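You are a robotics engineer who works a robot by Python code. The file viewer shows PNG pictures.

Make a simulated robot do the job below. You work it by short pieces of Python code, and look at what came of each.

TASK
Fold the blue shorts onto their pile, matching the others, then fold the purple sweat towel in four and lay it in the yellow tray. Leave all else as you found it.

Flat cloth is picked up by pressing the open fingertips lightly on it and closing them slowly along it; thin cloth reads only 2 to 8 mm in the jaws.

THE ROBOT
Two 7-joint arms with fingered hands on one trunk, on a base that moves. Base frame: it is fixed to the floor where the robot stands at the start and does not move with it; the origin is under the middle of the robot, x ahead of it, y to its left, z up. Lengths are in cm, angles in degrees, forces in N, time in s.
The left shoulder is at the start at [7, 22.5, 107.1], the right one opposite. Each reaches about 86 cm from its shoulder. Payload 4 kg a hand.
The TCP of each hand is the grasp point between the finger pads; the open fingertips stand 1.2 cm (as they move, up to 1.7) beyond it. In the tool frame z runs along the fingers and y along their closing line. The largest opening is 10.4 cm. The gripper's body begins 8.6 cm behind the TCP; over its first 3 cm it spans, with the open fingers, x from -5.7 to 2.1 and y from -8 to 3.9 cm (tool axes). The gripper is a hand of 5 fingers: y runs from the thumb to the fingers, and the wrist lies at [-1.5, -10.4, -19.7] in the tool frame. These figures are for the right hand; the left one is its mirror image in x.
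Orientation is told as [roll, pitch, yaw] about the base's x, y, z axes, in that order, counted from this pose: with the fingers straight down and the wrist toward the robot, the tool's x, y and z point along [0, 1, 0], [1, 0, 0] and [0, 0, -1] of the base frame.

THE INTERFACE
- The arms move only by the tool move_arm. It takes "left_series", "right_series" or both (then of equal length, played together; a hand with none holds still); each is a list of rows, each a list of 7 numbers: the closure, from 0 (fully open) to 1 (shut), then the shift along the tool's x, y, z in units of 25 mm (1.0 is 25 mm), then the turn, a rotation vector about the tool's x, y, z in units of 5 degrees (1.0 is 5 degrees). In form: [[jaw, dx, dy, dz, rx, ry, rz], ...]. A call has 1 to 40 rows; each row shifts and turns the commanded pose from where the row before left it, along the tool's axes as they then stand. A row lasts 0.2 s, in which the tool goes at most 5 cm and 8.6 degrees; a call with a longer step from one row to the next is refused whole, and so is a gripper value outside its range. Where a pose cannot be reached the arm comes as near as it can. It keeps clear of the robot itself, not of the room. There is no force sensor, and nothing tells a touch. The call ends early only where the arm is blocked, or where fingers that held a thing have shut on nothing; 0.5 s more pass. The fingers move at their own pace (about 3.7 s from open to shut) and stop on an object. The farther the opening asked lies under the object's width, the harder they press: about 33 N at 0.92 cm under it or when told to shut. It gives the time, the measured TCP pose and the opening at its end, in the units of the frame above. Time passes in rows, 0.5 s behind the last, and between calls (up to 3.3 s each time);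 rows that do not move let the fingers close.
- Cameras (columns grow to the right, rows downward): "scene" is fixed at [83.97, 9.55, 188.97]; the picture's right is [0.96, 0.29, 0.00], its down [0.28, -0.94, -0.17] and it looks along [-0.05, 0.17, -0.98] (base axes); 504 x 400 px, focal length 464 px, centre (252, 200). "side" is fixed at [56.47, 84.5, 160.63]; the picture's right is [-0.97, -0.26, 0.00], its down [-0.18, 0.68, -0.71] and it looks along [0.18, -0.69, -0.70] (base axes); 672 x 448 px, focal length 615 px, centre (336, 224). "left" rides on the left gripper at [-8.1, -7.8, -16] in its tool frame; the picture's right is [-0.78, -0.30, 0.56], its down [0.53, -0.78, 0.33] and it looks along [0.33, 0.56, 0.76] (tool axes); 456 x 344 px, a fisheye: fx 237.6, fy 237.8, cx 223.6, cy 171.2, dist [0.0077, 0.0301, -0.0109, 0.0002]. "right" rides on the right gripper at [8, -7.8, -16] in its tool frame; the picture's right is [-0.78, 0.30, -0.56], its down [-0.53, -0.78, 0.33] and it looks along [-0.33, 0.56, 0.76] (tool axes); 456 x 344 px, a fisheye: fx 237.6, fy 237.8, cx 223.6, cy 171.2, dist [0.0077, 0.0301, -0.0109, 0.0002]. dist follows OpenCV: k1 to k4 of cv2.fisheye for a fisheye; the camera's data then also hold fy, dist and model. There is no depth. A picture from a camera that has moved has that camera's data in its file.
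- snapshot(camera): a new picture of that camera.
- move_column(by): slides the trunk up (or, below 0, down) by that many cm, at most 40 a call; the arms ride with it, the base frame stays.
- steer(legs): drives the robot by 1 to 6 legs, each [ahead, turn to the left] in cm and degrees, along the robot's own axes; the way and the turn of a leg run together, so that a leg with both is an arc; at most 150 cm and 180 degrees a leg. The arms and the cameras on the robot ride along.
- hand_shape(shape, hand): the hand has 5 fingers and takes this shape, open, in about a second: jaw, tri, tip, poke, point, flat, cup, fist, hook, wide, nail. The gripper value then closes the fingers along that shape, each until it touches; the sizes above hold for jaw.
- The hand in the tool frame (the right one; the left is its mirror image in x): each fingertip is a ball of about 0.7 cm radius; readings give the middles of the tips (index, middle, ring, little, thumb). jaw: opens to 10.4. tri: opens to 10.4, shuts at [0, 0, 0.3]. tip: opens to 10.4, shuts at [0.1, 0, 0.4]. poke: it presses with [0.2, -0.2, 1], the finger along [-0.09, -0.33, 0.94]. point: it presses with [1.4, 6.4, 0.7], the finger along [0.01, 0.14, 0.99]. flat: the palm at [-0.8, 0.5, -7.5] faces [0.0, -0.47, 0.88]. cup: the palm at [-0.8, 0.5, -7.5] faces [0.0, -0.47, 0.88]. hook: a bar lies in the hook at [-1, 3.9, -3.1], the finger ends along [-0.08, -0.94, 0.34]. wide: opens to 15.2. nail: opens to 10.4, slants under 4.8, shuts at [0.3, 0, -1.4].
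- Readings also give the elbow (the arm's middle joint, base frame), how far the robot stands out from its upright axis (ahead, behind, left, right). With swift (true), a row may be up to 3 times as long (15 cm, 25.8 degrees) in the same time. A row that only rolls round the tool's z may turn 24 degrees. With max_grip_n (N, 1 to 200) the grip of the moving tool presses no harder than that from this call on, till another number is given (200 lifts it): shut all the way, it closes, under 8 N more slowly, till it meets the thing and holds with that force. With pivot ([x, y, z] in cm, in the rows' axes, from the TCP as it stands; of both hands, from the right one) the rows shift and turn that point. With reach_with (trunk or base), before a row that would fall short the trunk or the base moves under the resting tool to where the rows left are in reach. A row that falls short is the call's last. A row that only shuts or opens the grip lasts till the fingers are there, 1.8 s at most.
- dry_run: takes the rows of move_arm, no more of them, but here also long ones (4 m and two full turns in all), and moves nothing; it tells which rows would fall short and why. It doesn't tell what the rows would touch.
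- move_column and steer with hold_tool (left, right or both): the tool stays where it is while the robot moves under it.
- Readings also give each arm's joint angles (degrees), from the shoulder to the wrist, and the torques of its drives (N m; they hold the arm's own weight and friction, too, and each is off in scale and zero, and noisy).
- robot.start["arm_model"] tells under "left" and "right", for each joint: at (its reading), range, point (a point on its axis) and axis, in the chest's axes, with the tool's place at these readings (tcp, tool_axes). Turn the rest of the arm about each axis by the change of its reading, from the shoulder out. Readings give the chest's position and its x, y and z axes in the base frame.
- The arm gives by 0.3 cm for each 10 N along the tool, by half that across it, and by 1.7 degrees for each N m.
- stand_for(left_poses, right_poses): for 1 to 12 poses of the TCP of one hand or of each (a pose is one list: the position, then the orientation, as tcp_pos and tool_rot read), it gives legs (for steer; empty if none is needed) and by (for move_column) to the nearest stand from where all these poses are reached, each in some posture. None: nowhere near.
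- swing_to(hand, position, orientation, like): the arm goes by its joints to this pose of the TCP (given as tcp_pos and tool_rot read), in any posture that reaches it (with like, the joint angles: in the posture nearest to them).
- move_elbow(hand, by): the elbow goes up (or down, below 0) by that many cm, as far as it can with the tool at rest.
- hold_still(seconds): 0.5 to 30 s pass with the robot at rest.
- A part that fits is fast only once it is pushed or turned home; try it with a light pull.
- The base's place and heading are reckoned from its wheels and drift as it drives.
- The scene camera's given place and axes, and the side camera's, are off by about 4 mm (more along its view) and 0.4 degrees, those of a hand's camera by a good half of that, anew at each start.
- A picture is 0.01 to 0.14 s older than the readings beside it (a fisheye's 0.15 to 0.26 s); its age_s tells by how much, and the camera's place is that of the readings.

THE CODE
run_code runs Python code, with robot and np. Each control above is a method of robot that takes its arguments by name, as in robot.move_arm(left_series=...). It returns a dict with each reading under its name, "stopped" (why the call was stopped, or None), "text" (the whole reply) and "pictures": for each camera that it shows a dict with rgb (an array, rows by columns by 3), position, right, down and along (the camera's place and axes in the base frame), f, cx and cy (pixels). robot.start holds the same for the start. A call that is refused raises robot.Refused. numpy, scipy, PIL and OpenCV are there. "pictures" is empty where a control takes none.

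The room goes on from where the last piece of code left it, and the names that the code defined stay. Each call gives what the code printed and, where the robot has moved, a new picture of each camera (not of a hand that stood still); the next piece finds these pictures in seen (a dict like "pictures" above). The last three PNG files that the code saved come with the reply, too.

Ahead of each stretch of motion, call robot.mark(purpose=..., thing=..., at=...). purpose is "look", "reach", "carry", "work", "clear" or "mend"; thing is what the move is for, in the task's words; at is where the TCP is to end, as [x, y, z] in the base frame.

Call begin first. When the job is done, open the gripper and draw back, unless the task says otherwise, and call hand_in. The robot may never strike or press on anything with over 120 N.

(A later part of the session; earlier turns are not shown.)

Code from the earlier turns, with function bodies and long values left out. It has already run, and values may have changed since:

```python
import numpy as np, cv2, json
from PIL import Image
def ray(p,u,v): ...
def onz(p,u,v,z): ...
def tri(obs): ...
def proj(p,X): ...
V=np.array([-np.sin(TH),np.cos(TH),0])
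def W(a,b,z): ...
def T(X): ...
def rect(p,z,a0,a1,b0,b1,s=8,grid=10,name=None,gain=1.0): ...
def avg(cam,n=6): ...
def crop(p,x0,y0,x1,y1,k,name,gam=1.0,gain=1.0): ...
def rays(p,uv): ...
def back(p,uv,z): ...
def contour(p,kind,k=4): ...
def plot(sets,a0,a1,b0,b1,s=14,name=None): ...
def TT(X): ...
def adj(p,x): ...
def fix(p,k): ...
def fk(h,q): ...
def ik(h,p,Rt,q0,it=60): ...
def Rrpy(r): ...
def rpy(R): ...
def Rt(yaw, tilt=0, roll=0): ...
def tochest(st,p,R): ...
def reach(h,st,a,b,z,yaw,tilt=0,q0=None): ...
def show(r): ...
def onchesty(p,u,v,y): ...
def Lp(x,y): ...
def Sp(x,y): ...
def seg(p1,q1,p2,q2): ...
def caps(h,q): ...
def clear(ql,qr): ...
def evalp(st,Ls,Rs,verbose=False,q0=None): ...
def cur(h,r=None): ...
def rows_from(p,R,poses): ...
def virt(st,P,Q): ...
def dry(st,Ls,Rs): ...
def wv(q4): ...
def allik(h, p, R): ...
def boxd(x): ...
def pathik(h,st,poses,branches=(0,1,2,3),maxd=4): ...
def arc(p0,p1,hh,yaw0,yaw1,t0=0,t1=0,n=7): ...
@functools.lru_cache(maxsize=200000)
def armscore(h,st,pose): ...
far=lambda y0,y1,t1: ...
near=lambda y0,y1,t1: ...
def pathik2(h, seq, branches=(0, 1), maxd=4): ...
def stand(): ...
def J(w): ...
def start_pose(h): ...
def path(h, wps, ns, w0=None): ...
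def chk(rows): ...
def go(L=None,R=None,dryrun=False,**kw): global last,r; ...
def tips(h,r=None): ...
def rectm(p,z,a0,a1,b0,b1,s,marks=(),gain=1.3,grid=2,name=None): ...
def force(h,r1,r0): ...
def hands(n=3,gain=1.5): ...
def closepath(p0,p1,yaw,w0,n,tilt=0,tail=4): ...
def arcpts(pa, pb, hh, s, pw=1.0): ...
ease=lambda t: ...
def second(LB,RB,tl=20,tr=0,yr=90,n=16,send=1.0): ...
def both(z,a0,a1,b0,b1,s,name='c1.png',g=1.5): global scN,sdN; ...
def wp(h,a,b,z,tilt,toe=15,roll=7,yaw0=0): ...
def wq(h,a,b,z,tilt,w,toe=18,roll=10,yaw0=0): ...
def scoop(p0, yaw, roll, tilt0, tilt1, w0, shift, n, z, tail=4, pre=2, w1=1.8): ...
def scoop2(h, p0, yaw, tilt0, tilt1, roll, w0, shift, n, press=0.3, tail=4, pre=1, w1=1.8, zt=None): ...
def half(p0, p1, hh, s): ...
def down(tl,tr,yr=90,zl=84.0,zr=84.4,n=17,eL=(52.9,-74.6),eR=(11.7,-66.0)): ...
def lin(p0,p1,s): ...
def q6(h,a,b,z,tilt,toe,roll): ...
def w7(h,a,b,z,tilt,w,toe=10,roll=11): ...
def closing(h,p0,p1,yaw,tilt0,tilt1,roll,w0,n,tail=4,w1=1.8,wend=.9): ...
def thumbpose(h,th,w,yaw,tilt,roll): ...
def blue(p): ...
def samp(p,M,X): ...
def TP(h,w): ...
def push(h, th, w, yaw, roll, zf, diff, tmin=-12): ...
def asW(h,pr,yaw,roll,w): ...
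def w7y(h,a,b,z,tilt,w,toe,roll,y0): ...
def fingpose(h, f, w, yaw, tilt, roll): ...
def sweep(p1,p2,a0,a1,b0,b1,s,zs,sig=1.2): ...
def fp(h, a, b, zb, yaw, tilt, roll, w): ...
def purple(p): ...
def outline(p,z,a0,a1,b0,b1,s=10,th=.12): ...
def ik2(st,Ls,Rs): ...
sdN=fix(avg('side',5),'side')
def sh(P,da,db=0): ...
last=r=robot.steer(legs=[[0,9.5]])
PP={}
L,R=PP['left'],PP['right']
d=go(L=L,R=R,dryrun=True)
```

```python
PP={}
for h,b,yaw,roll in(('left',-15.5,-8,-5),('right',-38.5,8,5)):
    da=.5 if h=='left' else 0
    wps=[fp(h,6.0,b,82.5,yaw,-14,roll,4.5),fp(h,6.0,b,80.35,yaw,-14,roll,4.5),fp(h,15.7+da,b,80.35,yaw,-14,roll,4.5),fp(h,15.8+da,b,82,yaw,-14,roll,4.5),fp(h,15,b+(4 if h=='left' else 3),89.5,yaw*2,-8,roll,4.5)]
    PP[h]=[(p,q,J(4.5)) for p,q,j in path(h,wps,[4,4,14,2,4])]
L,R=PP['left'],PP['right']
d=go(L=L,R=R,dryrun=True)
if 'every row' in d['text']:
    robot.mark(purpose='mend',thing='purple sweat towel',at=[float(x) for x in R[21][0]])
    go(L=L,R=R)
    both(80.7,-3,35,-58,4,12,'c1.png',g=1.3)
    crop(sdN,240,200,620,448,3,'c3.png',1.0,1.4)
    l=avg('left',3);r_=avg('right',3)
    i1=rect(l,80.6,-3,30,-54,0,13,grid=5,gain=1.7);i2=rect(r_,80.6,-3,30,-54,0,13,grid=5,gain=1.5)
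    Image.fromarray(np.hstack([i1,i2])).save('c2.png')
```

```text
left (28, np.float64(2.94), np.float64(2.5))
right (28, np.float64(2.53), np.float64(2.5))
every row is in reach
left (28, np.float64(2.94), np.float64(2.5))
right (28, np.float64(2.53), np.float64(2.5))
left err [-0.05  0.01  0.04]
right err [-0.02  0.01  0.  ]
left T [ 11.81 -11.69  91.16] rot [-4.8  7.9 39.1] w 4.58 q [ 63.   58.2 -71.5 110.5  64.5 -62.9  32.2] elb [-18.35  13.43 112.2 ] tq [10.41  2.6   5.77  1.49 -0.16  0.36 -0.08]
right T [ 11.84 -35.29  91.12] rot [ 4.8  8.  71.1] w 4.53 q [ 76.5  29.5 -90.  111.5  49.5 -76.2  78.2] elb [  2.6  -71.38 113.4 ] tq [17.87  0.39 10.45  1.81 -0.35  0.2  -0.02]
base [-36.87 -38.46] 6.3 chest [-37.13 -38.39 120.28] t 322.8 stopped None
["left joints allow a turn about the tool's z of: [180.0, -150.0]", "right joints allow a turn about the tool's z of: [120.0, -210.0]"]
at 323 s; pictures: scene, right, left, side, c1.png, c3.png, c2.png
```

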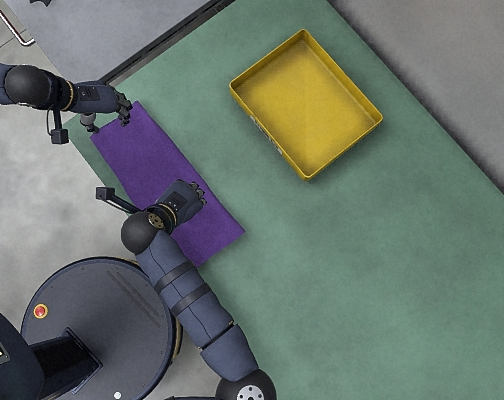

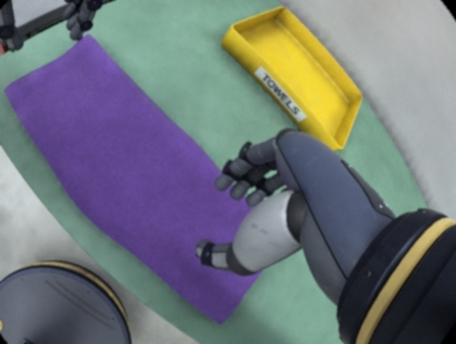

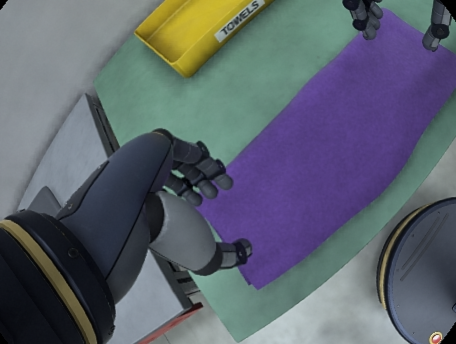

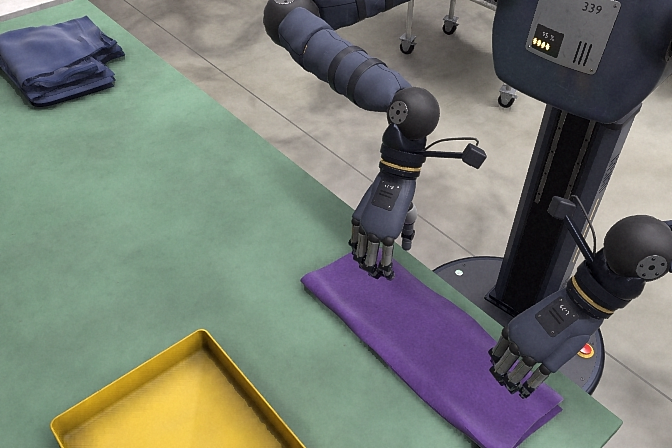

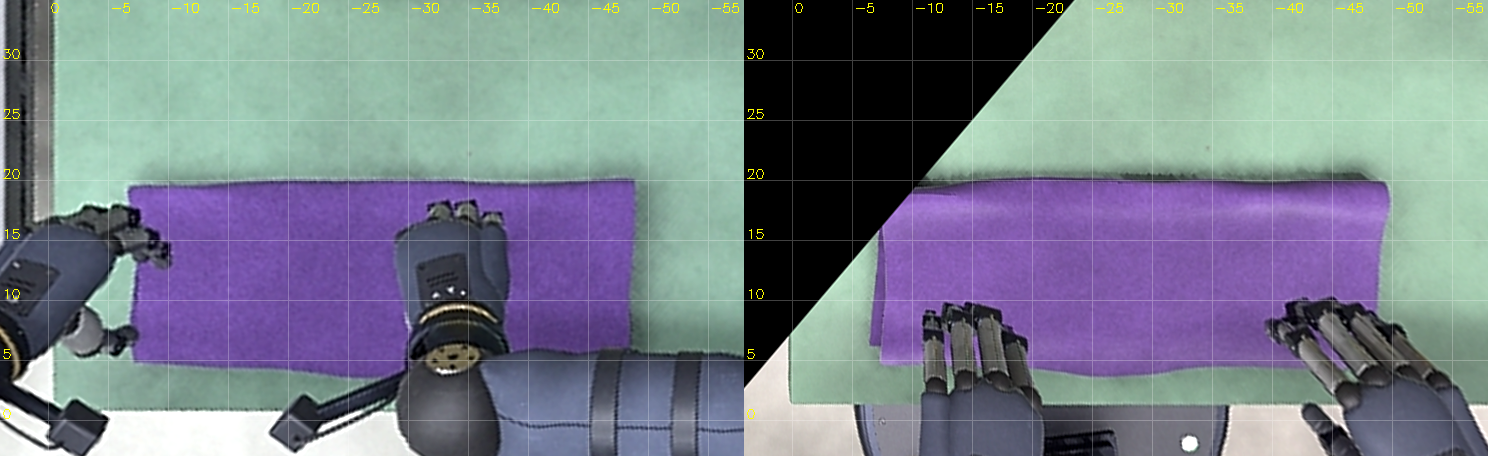

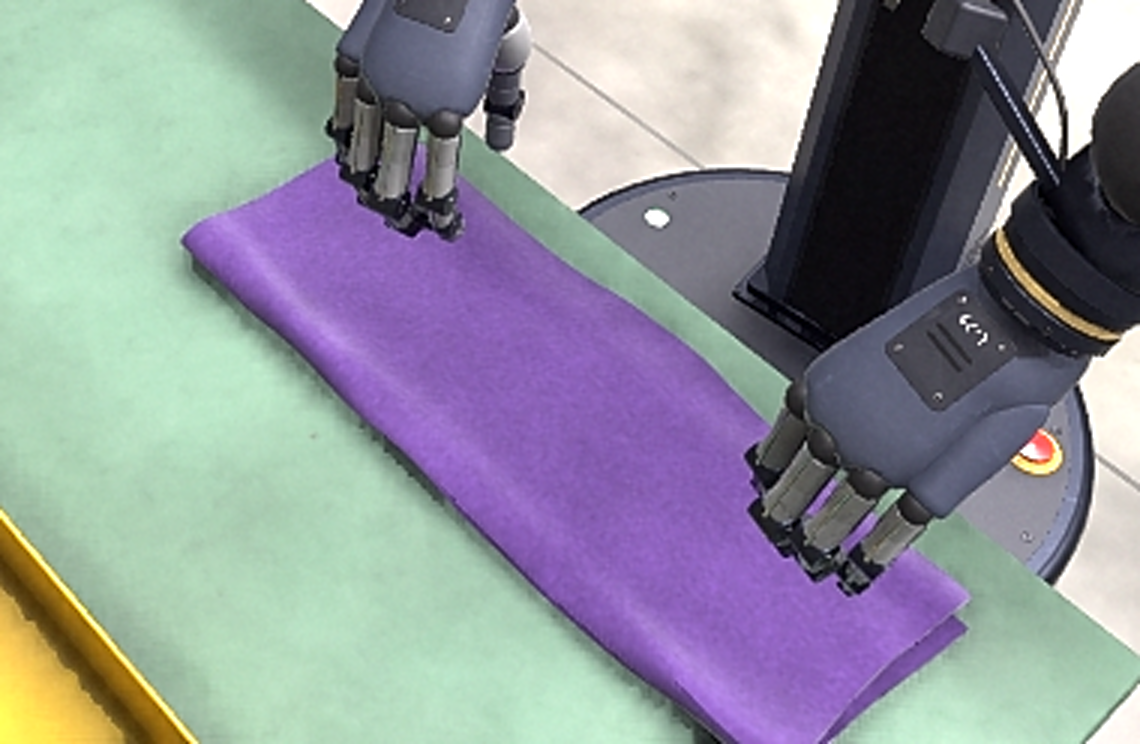

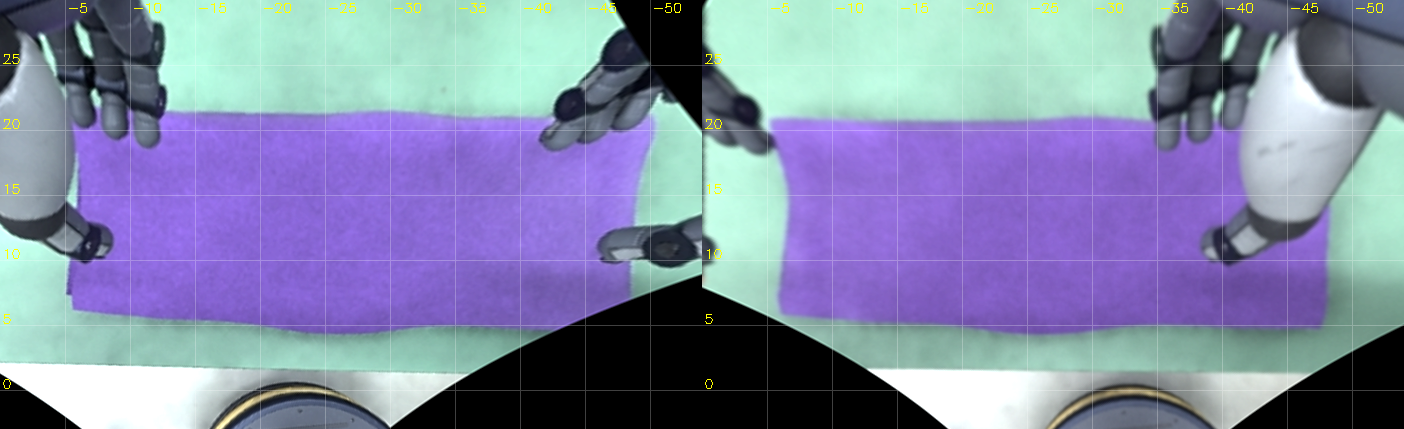

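```python
L=path('left',[(18,-8.5,90,-62,-3,4.0,-2),(19.3,-8.0,86.5,-90,0,4.0,-3)],[10,8])
R=path('right',[(9.5,-23,91,60,-2,4.0,0),(9.0,-8.3,86.5,90,-2,4.0,-3)],[9,9])
d=go(L=L,R=R,dryrun=True)
t=dry(None,[(18,-8.5,90,-62,-3,-2),(19.3,-8,86.5,-90,0,-3),(19.0,-8,81.6,-90,6,-3),(19,-27,97,-90,0,-3),(19,-45,84,-90,-20,-3),(19,-50,85,-85,-8,-3)],[(9.5,-23,91,60,-2,0),(9.0,-8.3,86.5,90,-2,-3),(9.3,-8,81.6,90,-6,-3),(9.3,-27,97,90,0,-3),(9.3,-45,84,90,20,-3),(9.3,-50,85,85,8,-3)])['text'];print([x for x in t.split('\n') if 'fingertips' not in x])
```

```text
left (18, np.float64(0.97), np.float64(4.66))
right (18, np.float64(1.9), np.float64(5.01))
every row is in reach
['every row is in reach']
at 323 s; pictures: scene, side
```

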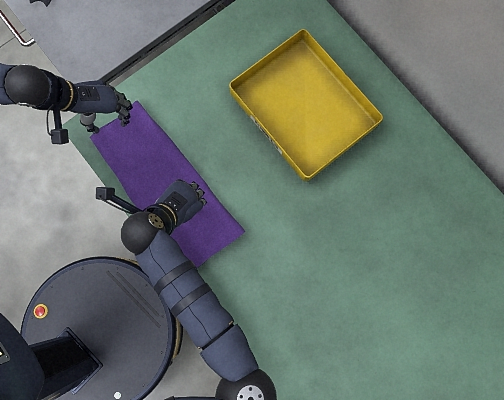

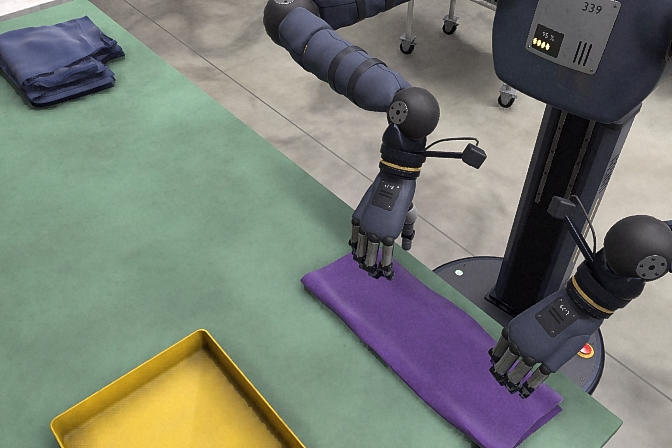

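```python
robot.mark(purpose='reach',thing='purple sweat towel',at=[float(x) for x in R[-1][0]])
go(L=L,R=R)
l=avg('left',4);r_=avg('right',4)
i1=rect(l,80.5,0,28,-22,3,26,grid=5,gain=1.9);i2=rect(r_,80.5,0,28,-22,3,26,grid=5,gain=1.6)
Image.fromarray(np.hstack([i1,i2])).save('c2.png')
print(TT(np.array([l['position'],r_['position']])))
```

```text
left (18, np.float64(0.97), np.float64(4.66))
right (18, np.float64(1.9), np.float64(5.01))
left err [ 0.   -0.04 -0.03]
right err [ 0.09 -0.02 -0.06]
left T [19.3  -8.04 86.47] rot [ -3.    0.  -35.1] w 4.09 q [ 65.6  35.6 -66.6  53.5 106.5 -83.5 -84.6] elb [ -8.92   5.13 109.5 ] tq [14.71  2.03  4.22  2.26  0.91 -0.04  0.04]
right T [ 9.09 -8.32 86.44] rot [ -2.7   1.9 145.2] w 3.96 q [ 71.7 -12.4 -89.9  58.5  78.9 -49.4 -15.7] elb [  1.31 -47.8  110.3 ] tq [18.62 -4.65  9.    3.02  0.26  0.58  0.13]
base [-36.87 -38.46] 6.3 chest [-37.07 -38.46 120.24] t 326.9 stopped None
["left joints allow a turn about the tool's z of: [40.0, -100.0]", "right joints allow a turn about the tool's z of: [60.0, -20.0]"]
[[ 12.1   -0.24 102.9 ]
 [  0.19 -15.7  102.18]]
at 327 s; pictures: scene, right, left, side, c2.png
```

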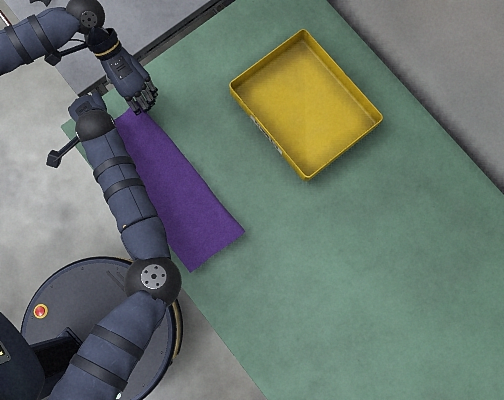

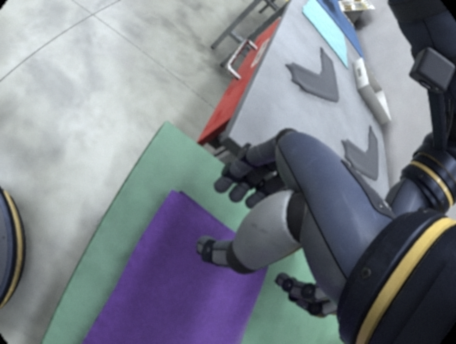

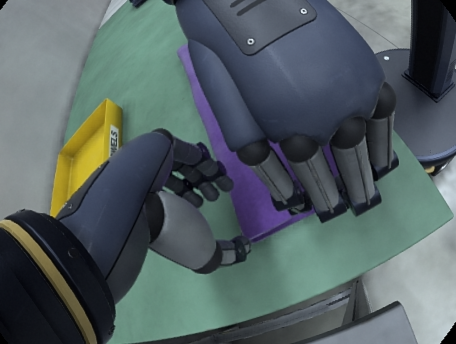

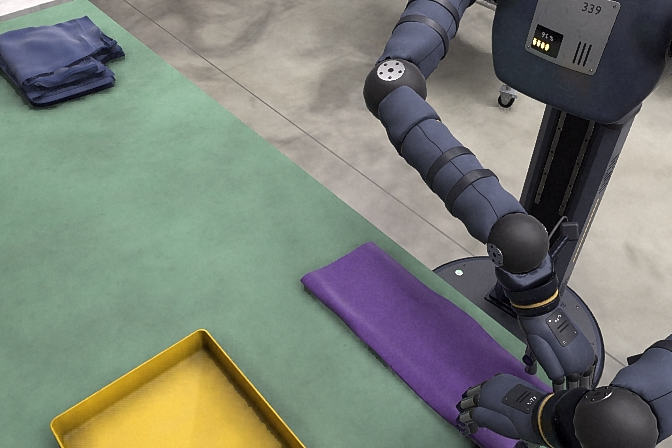

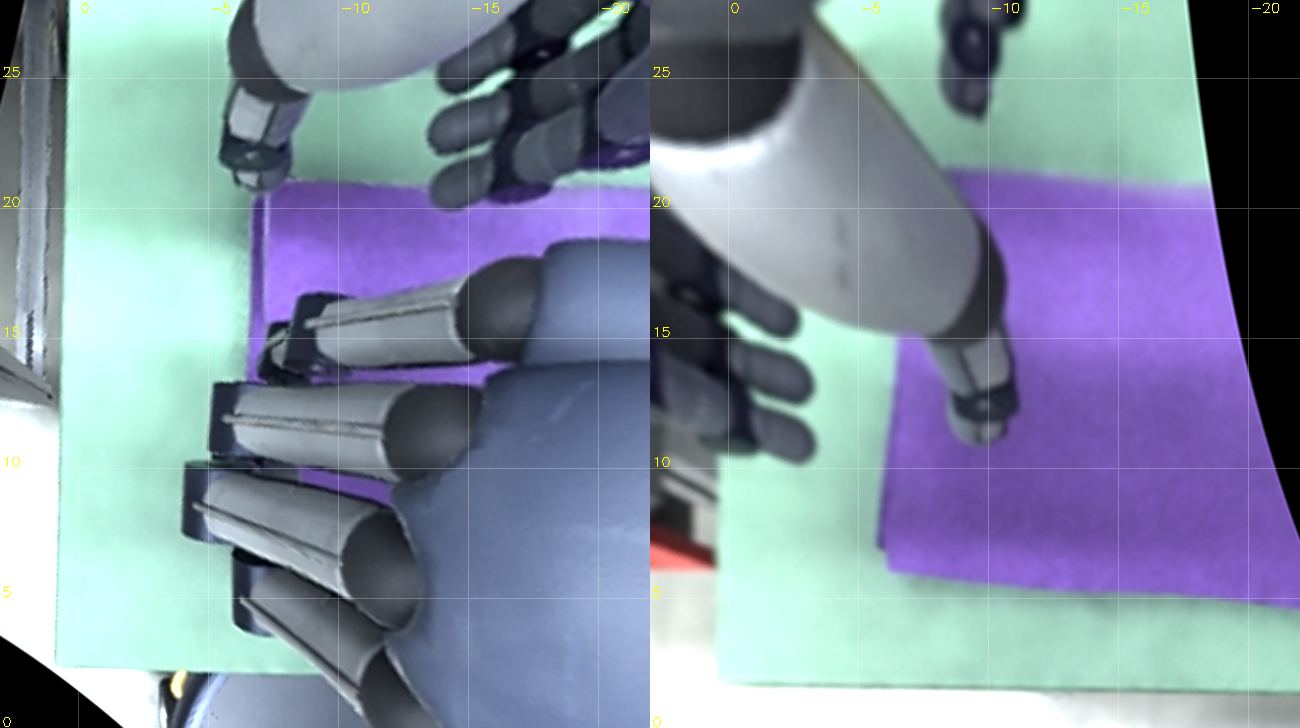

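```python
def tipset(h,a,bin_,w,yaw,roll,zout,step,inner):
    # inner tip ('thumb' or 'fingers') over b=bin_, its underside `step` above the outer tip's underside zout; TCP over a
    tp=TP(h,w);want=step if inner=='thumb' else -step
    ts=np.arange(-14,14.01,.1);dd=[]
    for t in ts:
        z=(tp@Rt(yaw,t,roll).T)[:,2];dd.append(z[3]-z[:3].min())
    t=ts[np.argmin(np.abs(np.array(dd)-want))];Rm=Rt(yaw,t,roll);o=tp@Rm.T
    oi=o[3] if inner=='thumb' else o[:2].mean(0);zo=o[:3,2].min() if inner=='thumb' else o[3,2]
    return (a,bin_-oi@V,zout+.7-zo,yaw,t,w,roll)
C2={'left':(18.8,-11.5,-90,-2,'fingers'),'right':(9.1,-10.9,90,0,'thumb')}
r0=last;PP={}
for h,(a,b,yaw,roll,inner) in C2.items():
    wps=[tipset(h,a,b,4.0,yaw,roll,z,.45,inner) for z in(82.6,80.5,79.82)];print(np.round(wps[-1],2))
    PP[h]=[(p,q,J(4.0)) for p,q,j in path(h,wps,[3,3,3])]
L,R=PP['left'],PP['right']
d=go(L=L,R=R,dryrun=True)
if 'every row' in d['text']:
    robot.mark(purpose='reach',thing='purple sweat towel',at=[float(x) for x in R[-1][0]])
    go(L=L,R=R)
    for h in['left','right']: print(h,np.round(tips(h),2),np.round(force(h,last,r0),1))
    l,r_=hands()
```

```text
[ 18.8   -8.65  81.1  -90.     6.2    4.    -2.  ]
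[ 9.1  -8.07 81.1  90.   -3.1   4.    0.  ]
left (9, np.float64(1.01), np.float64(2.09))
right (9, np.float64(0.94), np.float64(1.07))
every row is in reach
left (9, np.float64(1.01), np.float64(2.09))
right (9, np.float64(0.94), np.float64(1.07))
left err [ 0.01 -0.07  0.43]
right err [ 0.07 -0.    0.41]
left T [18.81 -8.72 81.53] rot [ -2.1  -6.2 -34.8] w 4.03 q [ 60.7  33.1 -65.7  45.7 111.5 -80.8 -94.3] elb [ -9.09   3.79 106.9 ] tq [11.75  2.65  2.57  1.72 -0.01  0.23 -0.15]
right T [ 9.17 -8.07 81.51] rot [ -0.1   3.  144.9] w 4.03 q [ 66.1 -16.6 -89.1  47.   81.3 -48.4 -24.2] elb [ -0.67 -45.65 107.7 ] tq [14.88 -5.84  4.88  2.36  0.2   0.23 -0.1 ]
base [-36.87 -38.46] 6.3 chest [-37.26 -38.49 120.2 ] t 329.1 stopped None
["left joints allow a turn about the tool's z of: [20.0, -100.0]", "right joints allow a turn about the tool's z of: [50.0, 0.0]"]
left [[ 18.26 -11.42  81.47]
 [ 19.93 -11.48  81.39]
 [ 21.57 -11.51  81.68]
 [ 23.2  -11.57  82.89]
 [ 18.87  -5.96  80.97]] [ 0.2 -0.8  5.5]
right [[  8.56  -5.46  81.01]
 [ 10.31  -5.42  81.01]
 [ 11.86  -5.28  81.31]
 [ 13.44  -4.98  82.57]
 [  9.1  -10.84  81.34]] [ 0.4 -4.4 10.7]
at 329 s; pictures: scene, right, left, side, hands.png
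```

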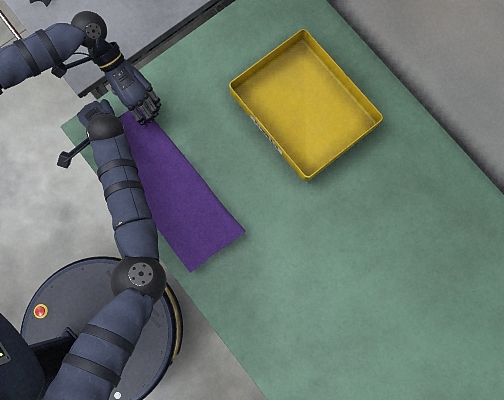

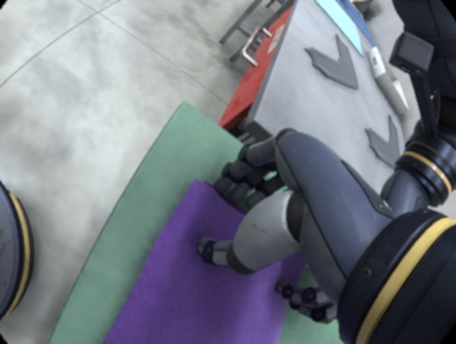

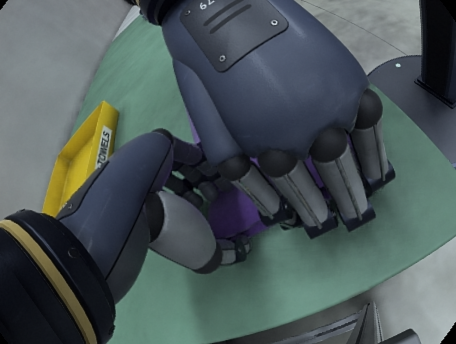

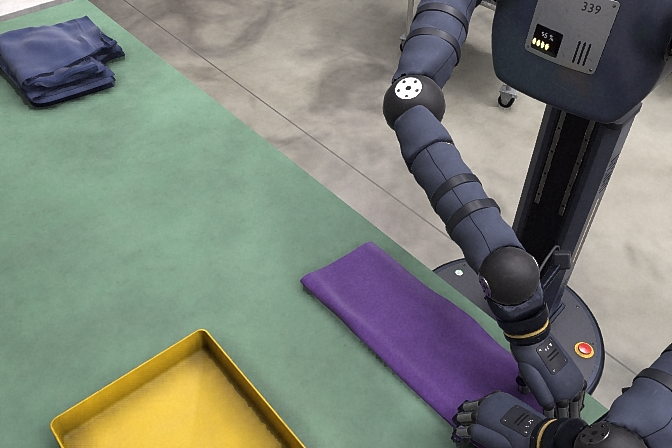

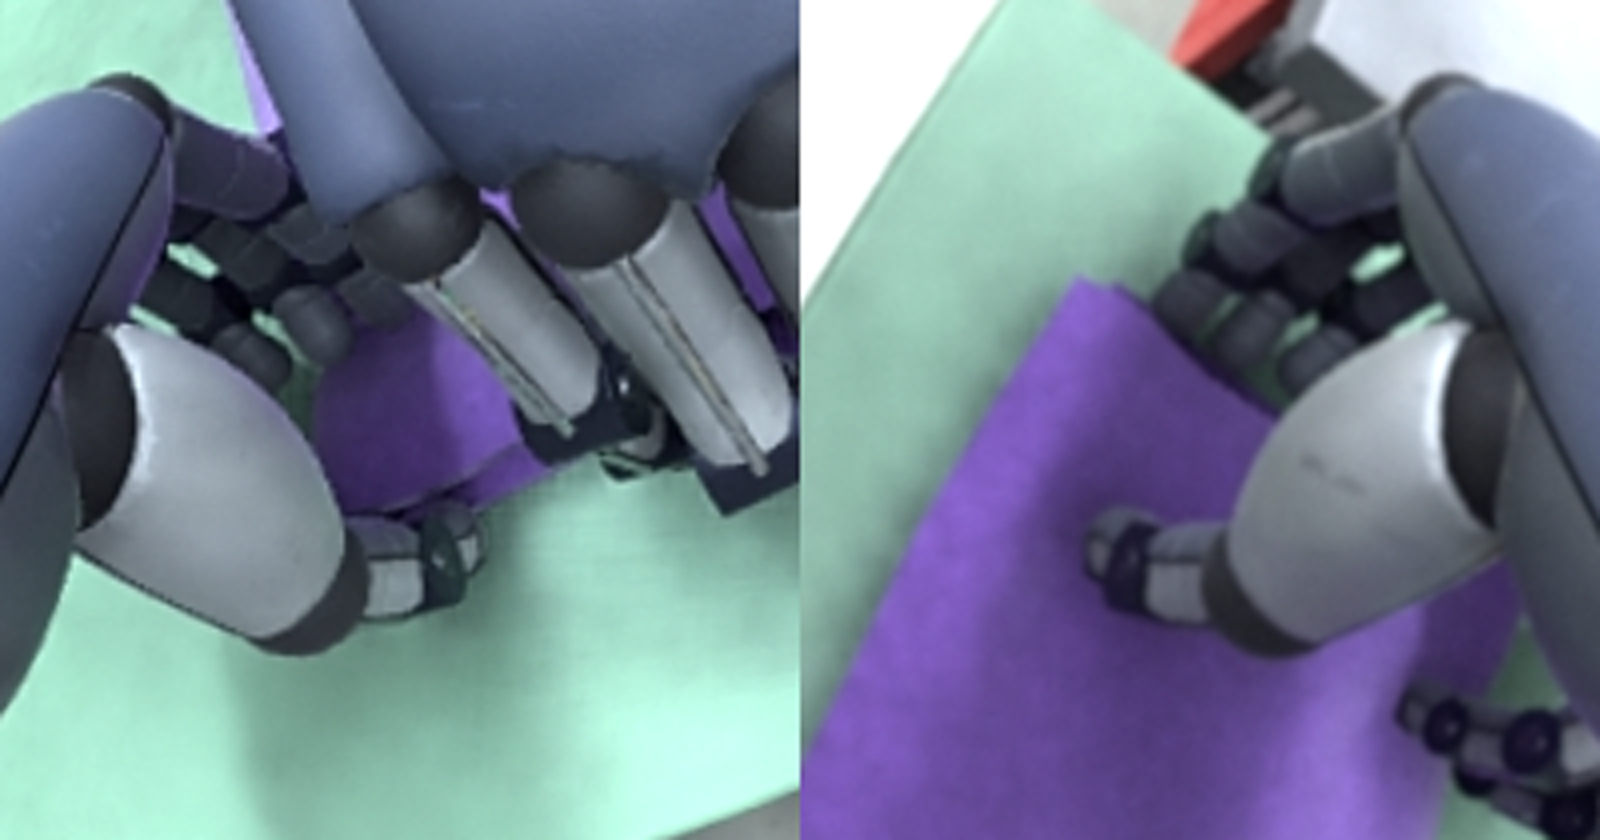

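```python
PP={}
for h,(a,b,yaw,roll,inner) in C2.items():
    step=.6 if h=='right' else .55;ps=[]
    x=tipset(h,a,b,4.0,yaw,roll,79.72,step,inner);ps.append((W(*x[:3]),Rt(x[3],x[4],x[6]),J(4.0)))
    ws=list(np.linspace(4.0,1.8,8)[1:])+[1.4,1.1,.9,.9]
    for i,w in enumerate(ws):
        x=tipset(h,a,b,w,yaw,roll,79.75 if i<8 else 79.85,step,inner);ps.append((W(*x[:3]),Rt(x[3],x[4],x[6]),1.0 if i>=7 else J(w)))
    print(np.round(x,2))
    for k,z in enumerate([82.2,83.4,84.8,86.4]):
        ps.append((W(a,x[1]-.85*(z-81.6),z),Rt(yaw,x[4]*(1-(k+1)/4),roll),1.0))
    PP[h]=ps
L,R=PP['left'],PP['right']
d=go(L=L,R=R,dryrun=True)
if 'every row' in d['text']:
    robot.mark(purpose='work',thing='purple sweat towel',at=[float(x) for x in R[-1][0]])
    go(L=L,R=R)
    for h in['left','right']: print(h,last[h+'_fingertips'])
    l,r_=hands()
    both(80.6,-3,35,-58,4,12,'c1.png',g=1.3)
    crop(sdN,380,280,640,448,5,'c3.png',1.0,1.6)
```

```text
[ 18.8  -10.17  81.13 -90.    14.     0.9   -2.  ]
[  9.1  -9.6  81.2  90.  -10.3   0.9   0. ]
left (16, np.float64(2.1), np.float64(3.5))
right (16, np.float64(2.1), np.float64(2.58))
every row is in reach
left (16, np.float64(2.1), np.float64(3.5))
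right (16, np.float64(2.1), np.float64(2.58))
left err [-0.01 -0.07 -0.05]
right err [ 0.11 -0.1  -0.01]
left T [ 18.79 -14.32  86.35] rot [ -2.1   0.1 -34.8] w 0.15 q [ 64.9  34.7 -69.2  63.5 105.4 -76.7 -75.4] elb [ -8.72   4.66 108.9 ] tq [14.19  1.9   5.04  2.04  0.89  0.23 -0.08]
right T [  9.21 -13.78  86.39] rot [  0.   -0.1 145.1] w 0.35 q [ 70.8  -0.8 -89.2  71.4  80.  -48.7 -14.3] elb [  2.96 -54.2  109.5 ] tq [19.29 -3.26 10.39  3.77  0.5   0.56 -0.01]
base [-36.87 -38.46] 6.3 chest [-37.07 -38.37 120.26] t 333.5 stopped None
["left joints allow a turn about the tool's z of: [70.0, -90.0]", "right joints allow a turn about the tool's z of: [100.0, -50.0]"]
left [[-0.41, 1.24, 0.51], [1.31, 0.68, 0.39], [2.67, 0.35, 0.01], [4.29, 0.51, -1.27], [-0.14, -0.53, 0.06]]
right [[0.6, 1.07, 0.4], [-1.1, 1.22, 0.4], [-2.85, 0.64, 0.09], [-4.24, 0.51, -1.14], [-0.18, -0.25, 0.03]]
at 334 s; pictures: scene, right, left, side, hands.png, c1.png, c3.png
```

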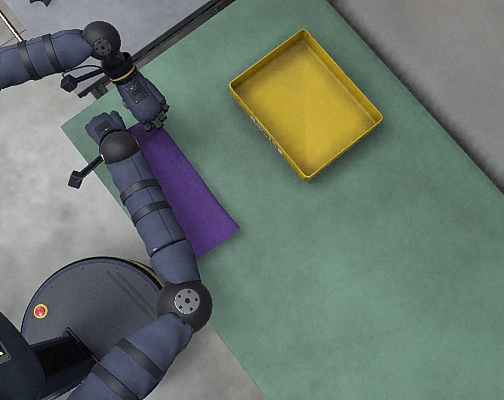

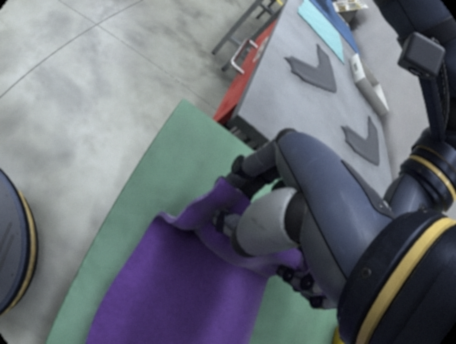

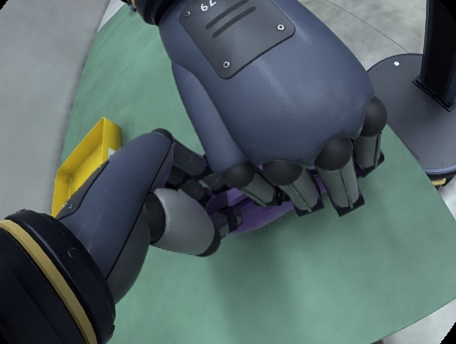

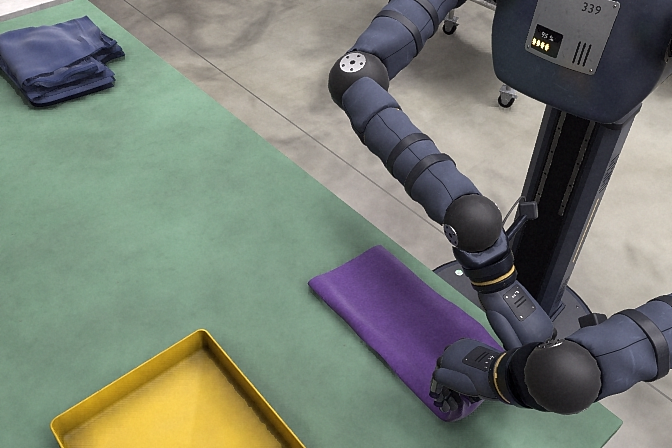

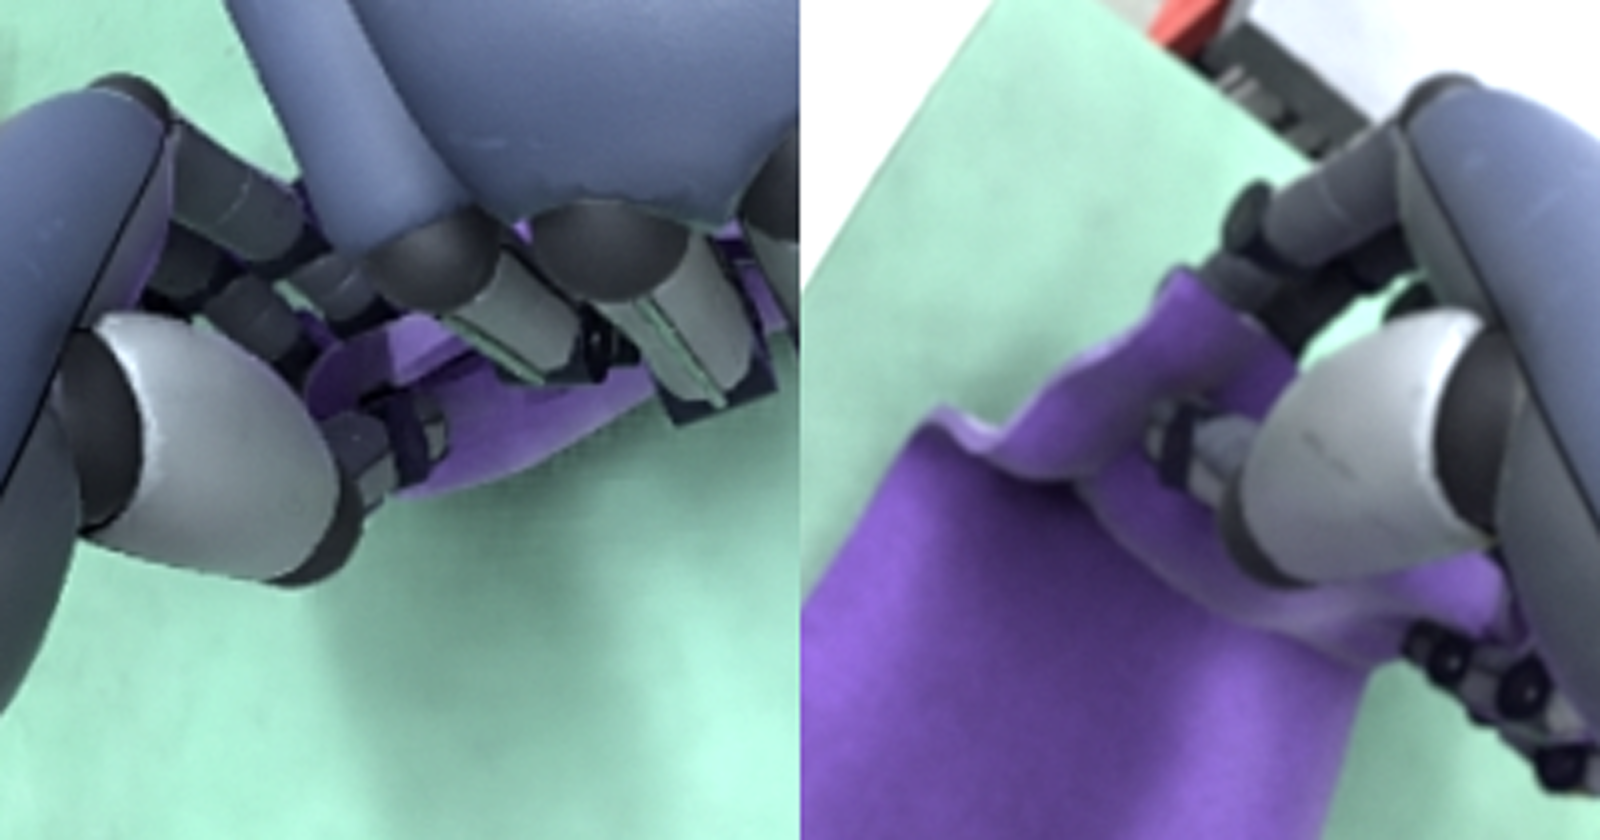

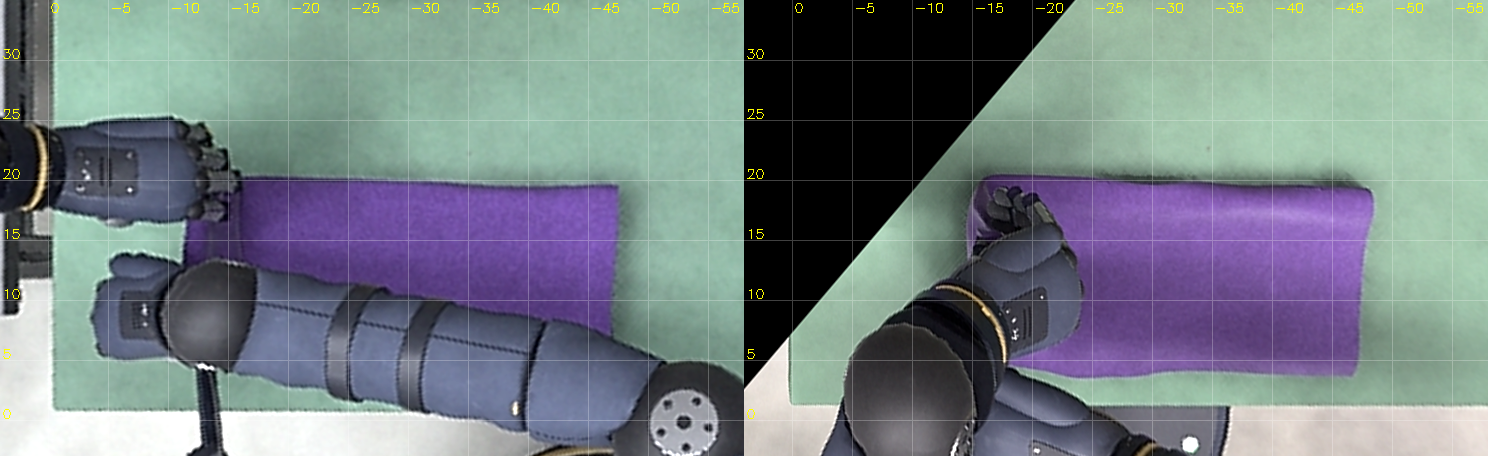

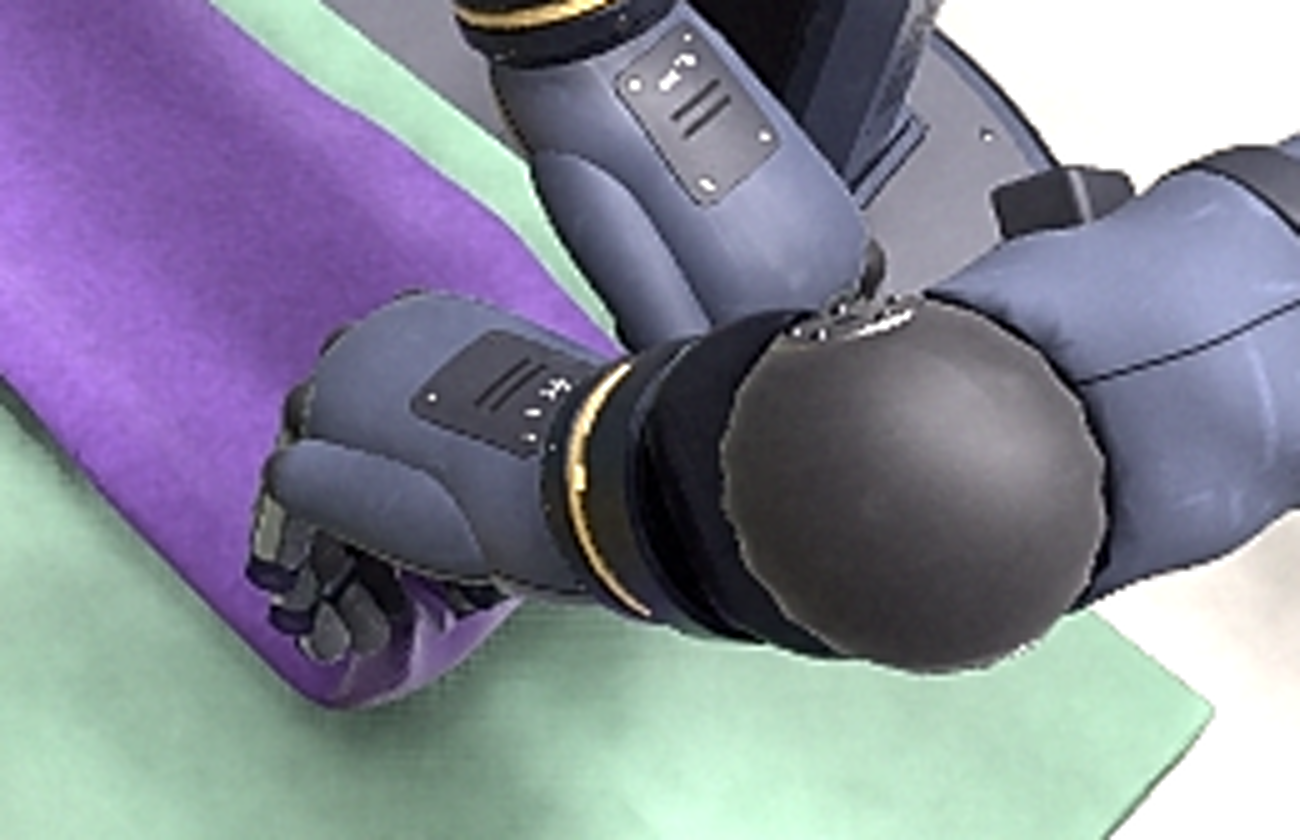

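```python
L=path('left',[(18.7,-20,92.5,-90,-3,0,-2),(18.6,-27,96.3,-90,-8,0,-2),(18.4,-36.5,90.5,-90,-16,0,-2)],[5,4,7])
R=path('right',[(9.1,-19.6,92.5,90,3,0,0),(9.0,-26.8,96.3,90,8,0,0),(8.8,-36.5,90.5,90,16,0,0)],[5,4,7])
d=go(L=L,R=R,dryrun=True)
if 'every row' in d['text']:
    robot.mark(purpose='work',thing='purple sweat towel',at=[float(x) for x in R[-1][0]])
    go(L=L,R=R)
    l,r_=hands()
    both(80.9,-3,35,-58,-10,15,'c1.png',g=1.3)
    crop(sdN,280,170,540,400,5,'c3.png',1.0,1.6)
```

```text
left (16, np.float64(2.22), np.float64(1.25))
right (16, np.float64(2.26), np.float64(1.25))
every row is in reach
left (16, np.float64(2.22), np.float64(1.25))
right (16, np.float64(2.26), np.float64(1.25))
left err [-0.01 -0.09 -0.12]
right err [ 0.03 -0.06 -0.03]
left T [ 18.39 -36.59  90.38] rot [ -1.9  16.1 -34.8] w 0.09 q [ 76.3   7.4 -81.7  64.6  90.  -75.1 -41.2] elb [ -0.92  -9.53 112.8 ] tq [15.2  -0.14  5.    1.66  0.26  0.29 -0.07]
right T [  8.83 -36.56  90.47] rot [  0.4 -15.9 145.1] w 0.26 q [ 60.7  45.2 -77.4 107.   97.7 -41.3 -37.8] elb [ -3.76 -79.58 108.6 ] tq [15.74  2.69 10.47  2.99  0.62  0.64  0.13]
base [-36.87 -38.46] 6.3 chest [-37.07 -38.41 120.27] t 337.8 stopped None
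["left joints allow a turn about the tool's z of: [40.0, -90.0]", "right joints allow a turn about the tool's z of: [170.0, -80.0]"]
at 338 s; pictures: scene, right, left, side, hands.png, c1.png, c3.png
```

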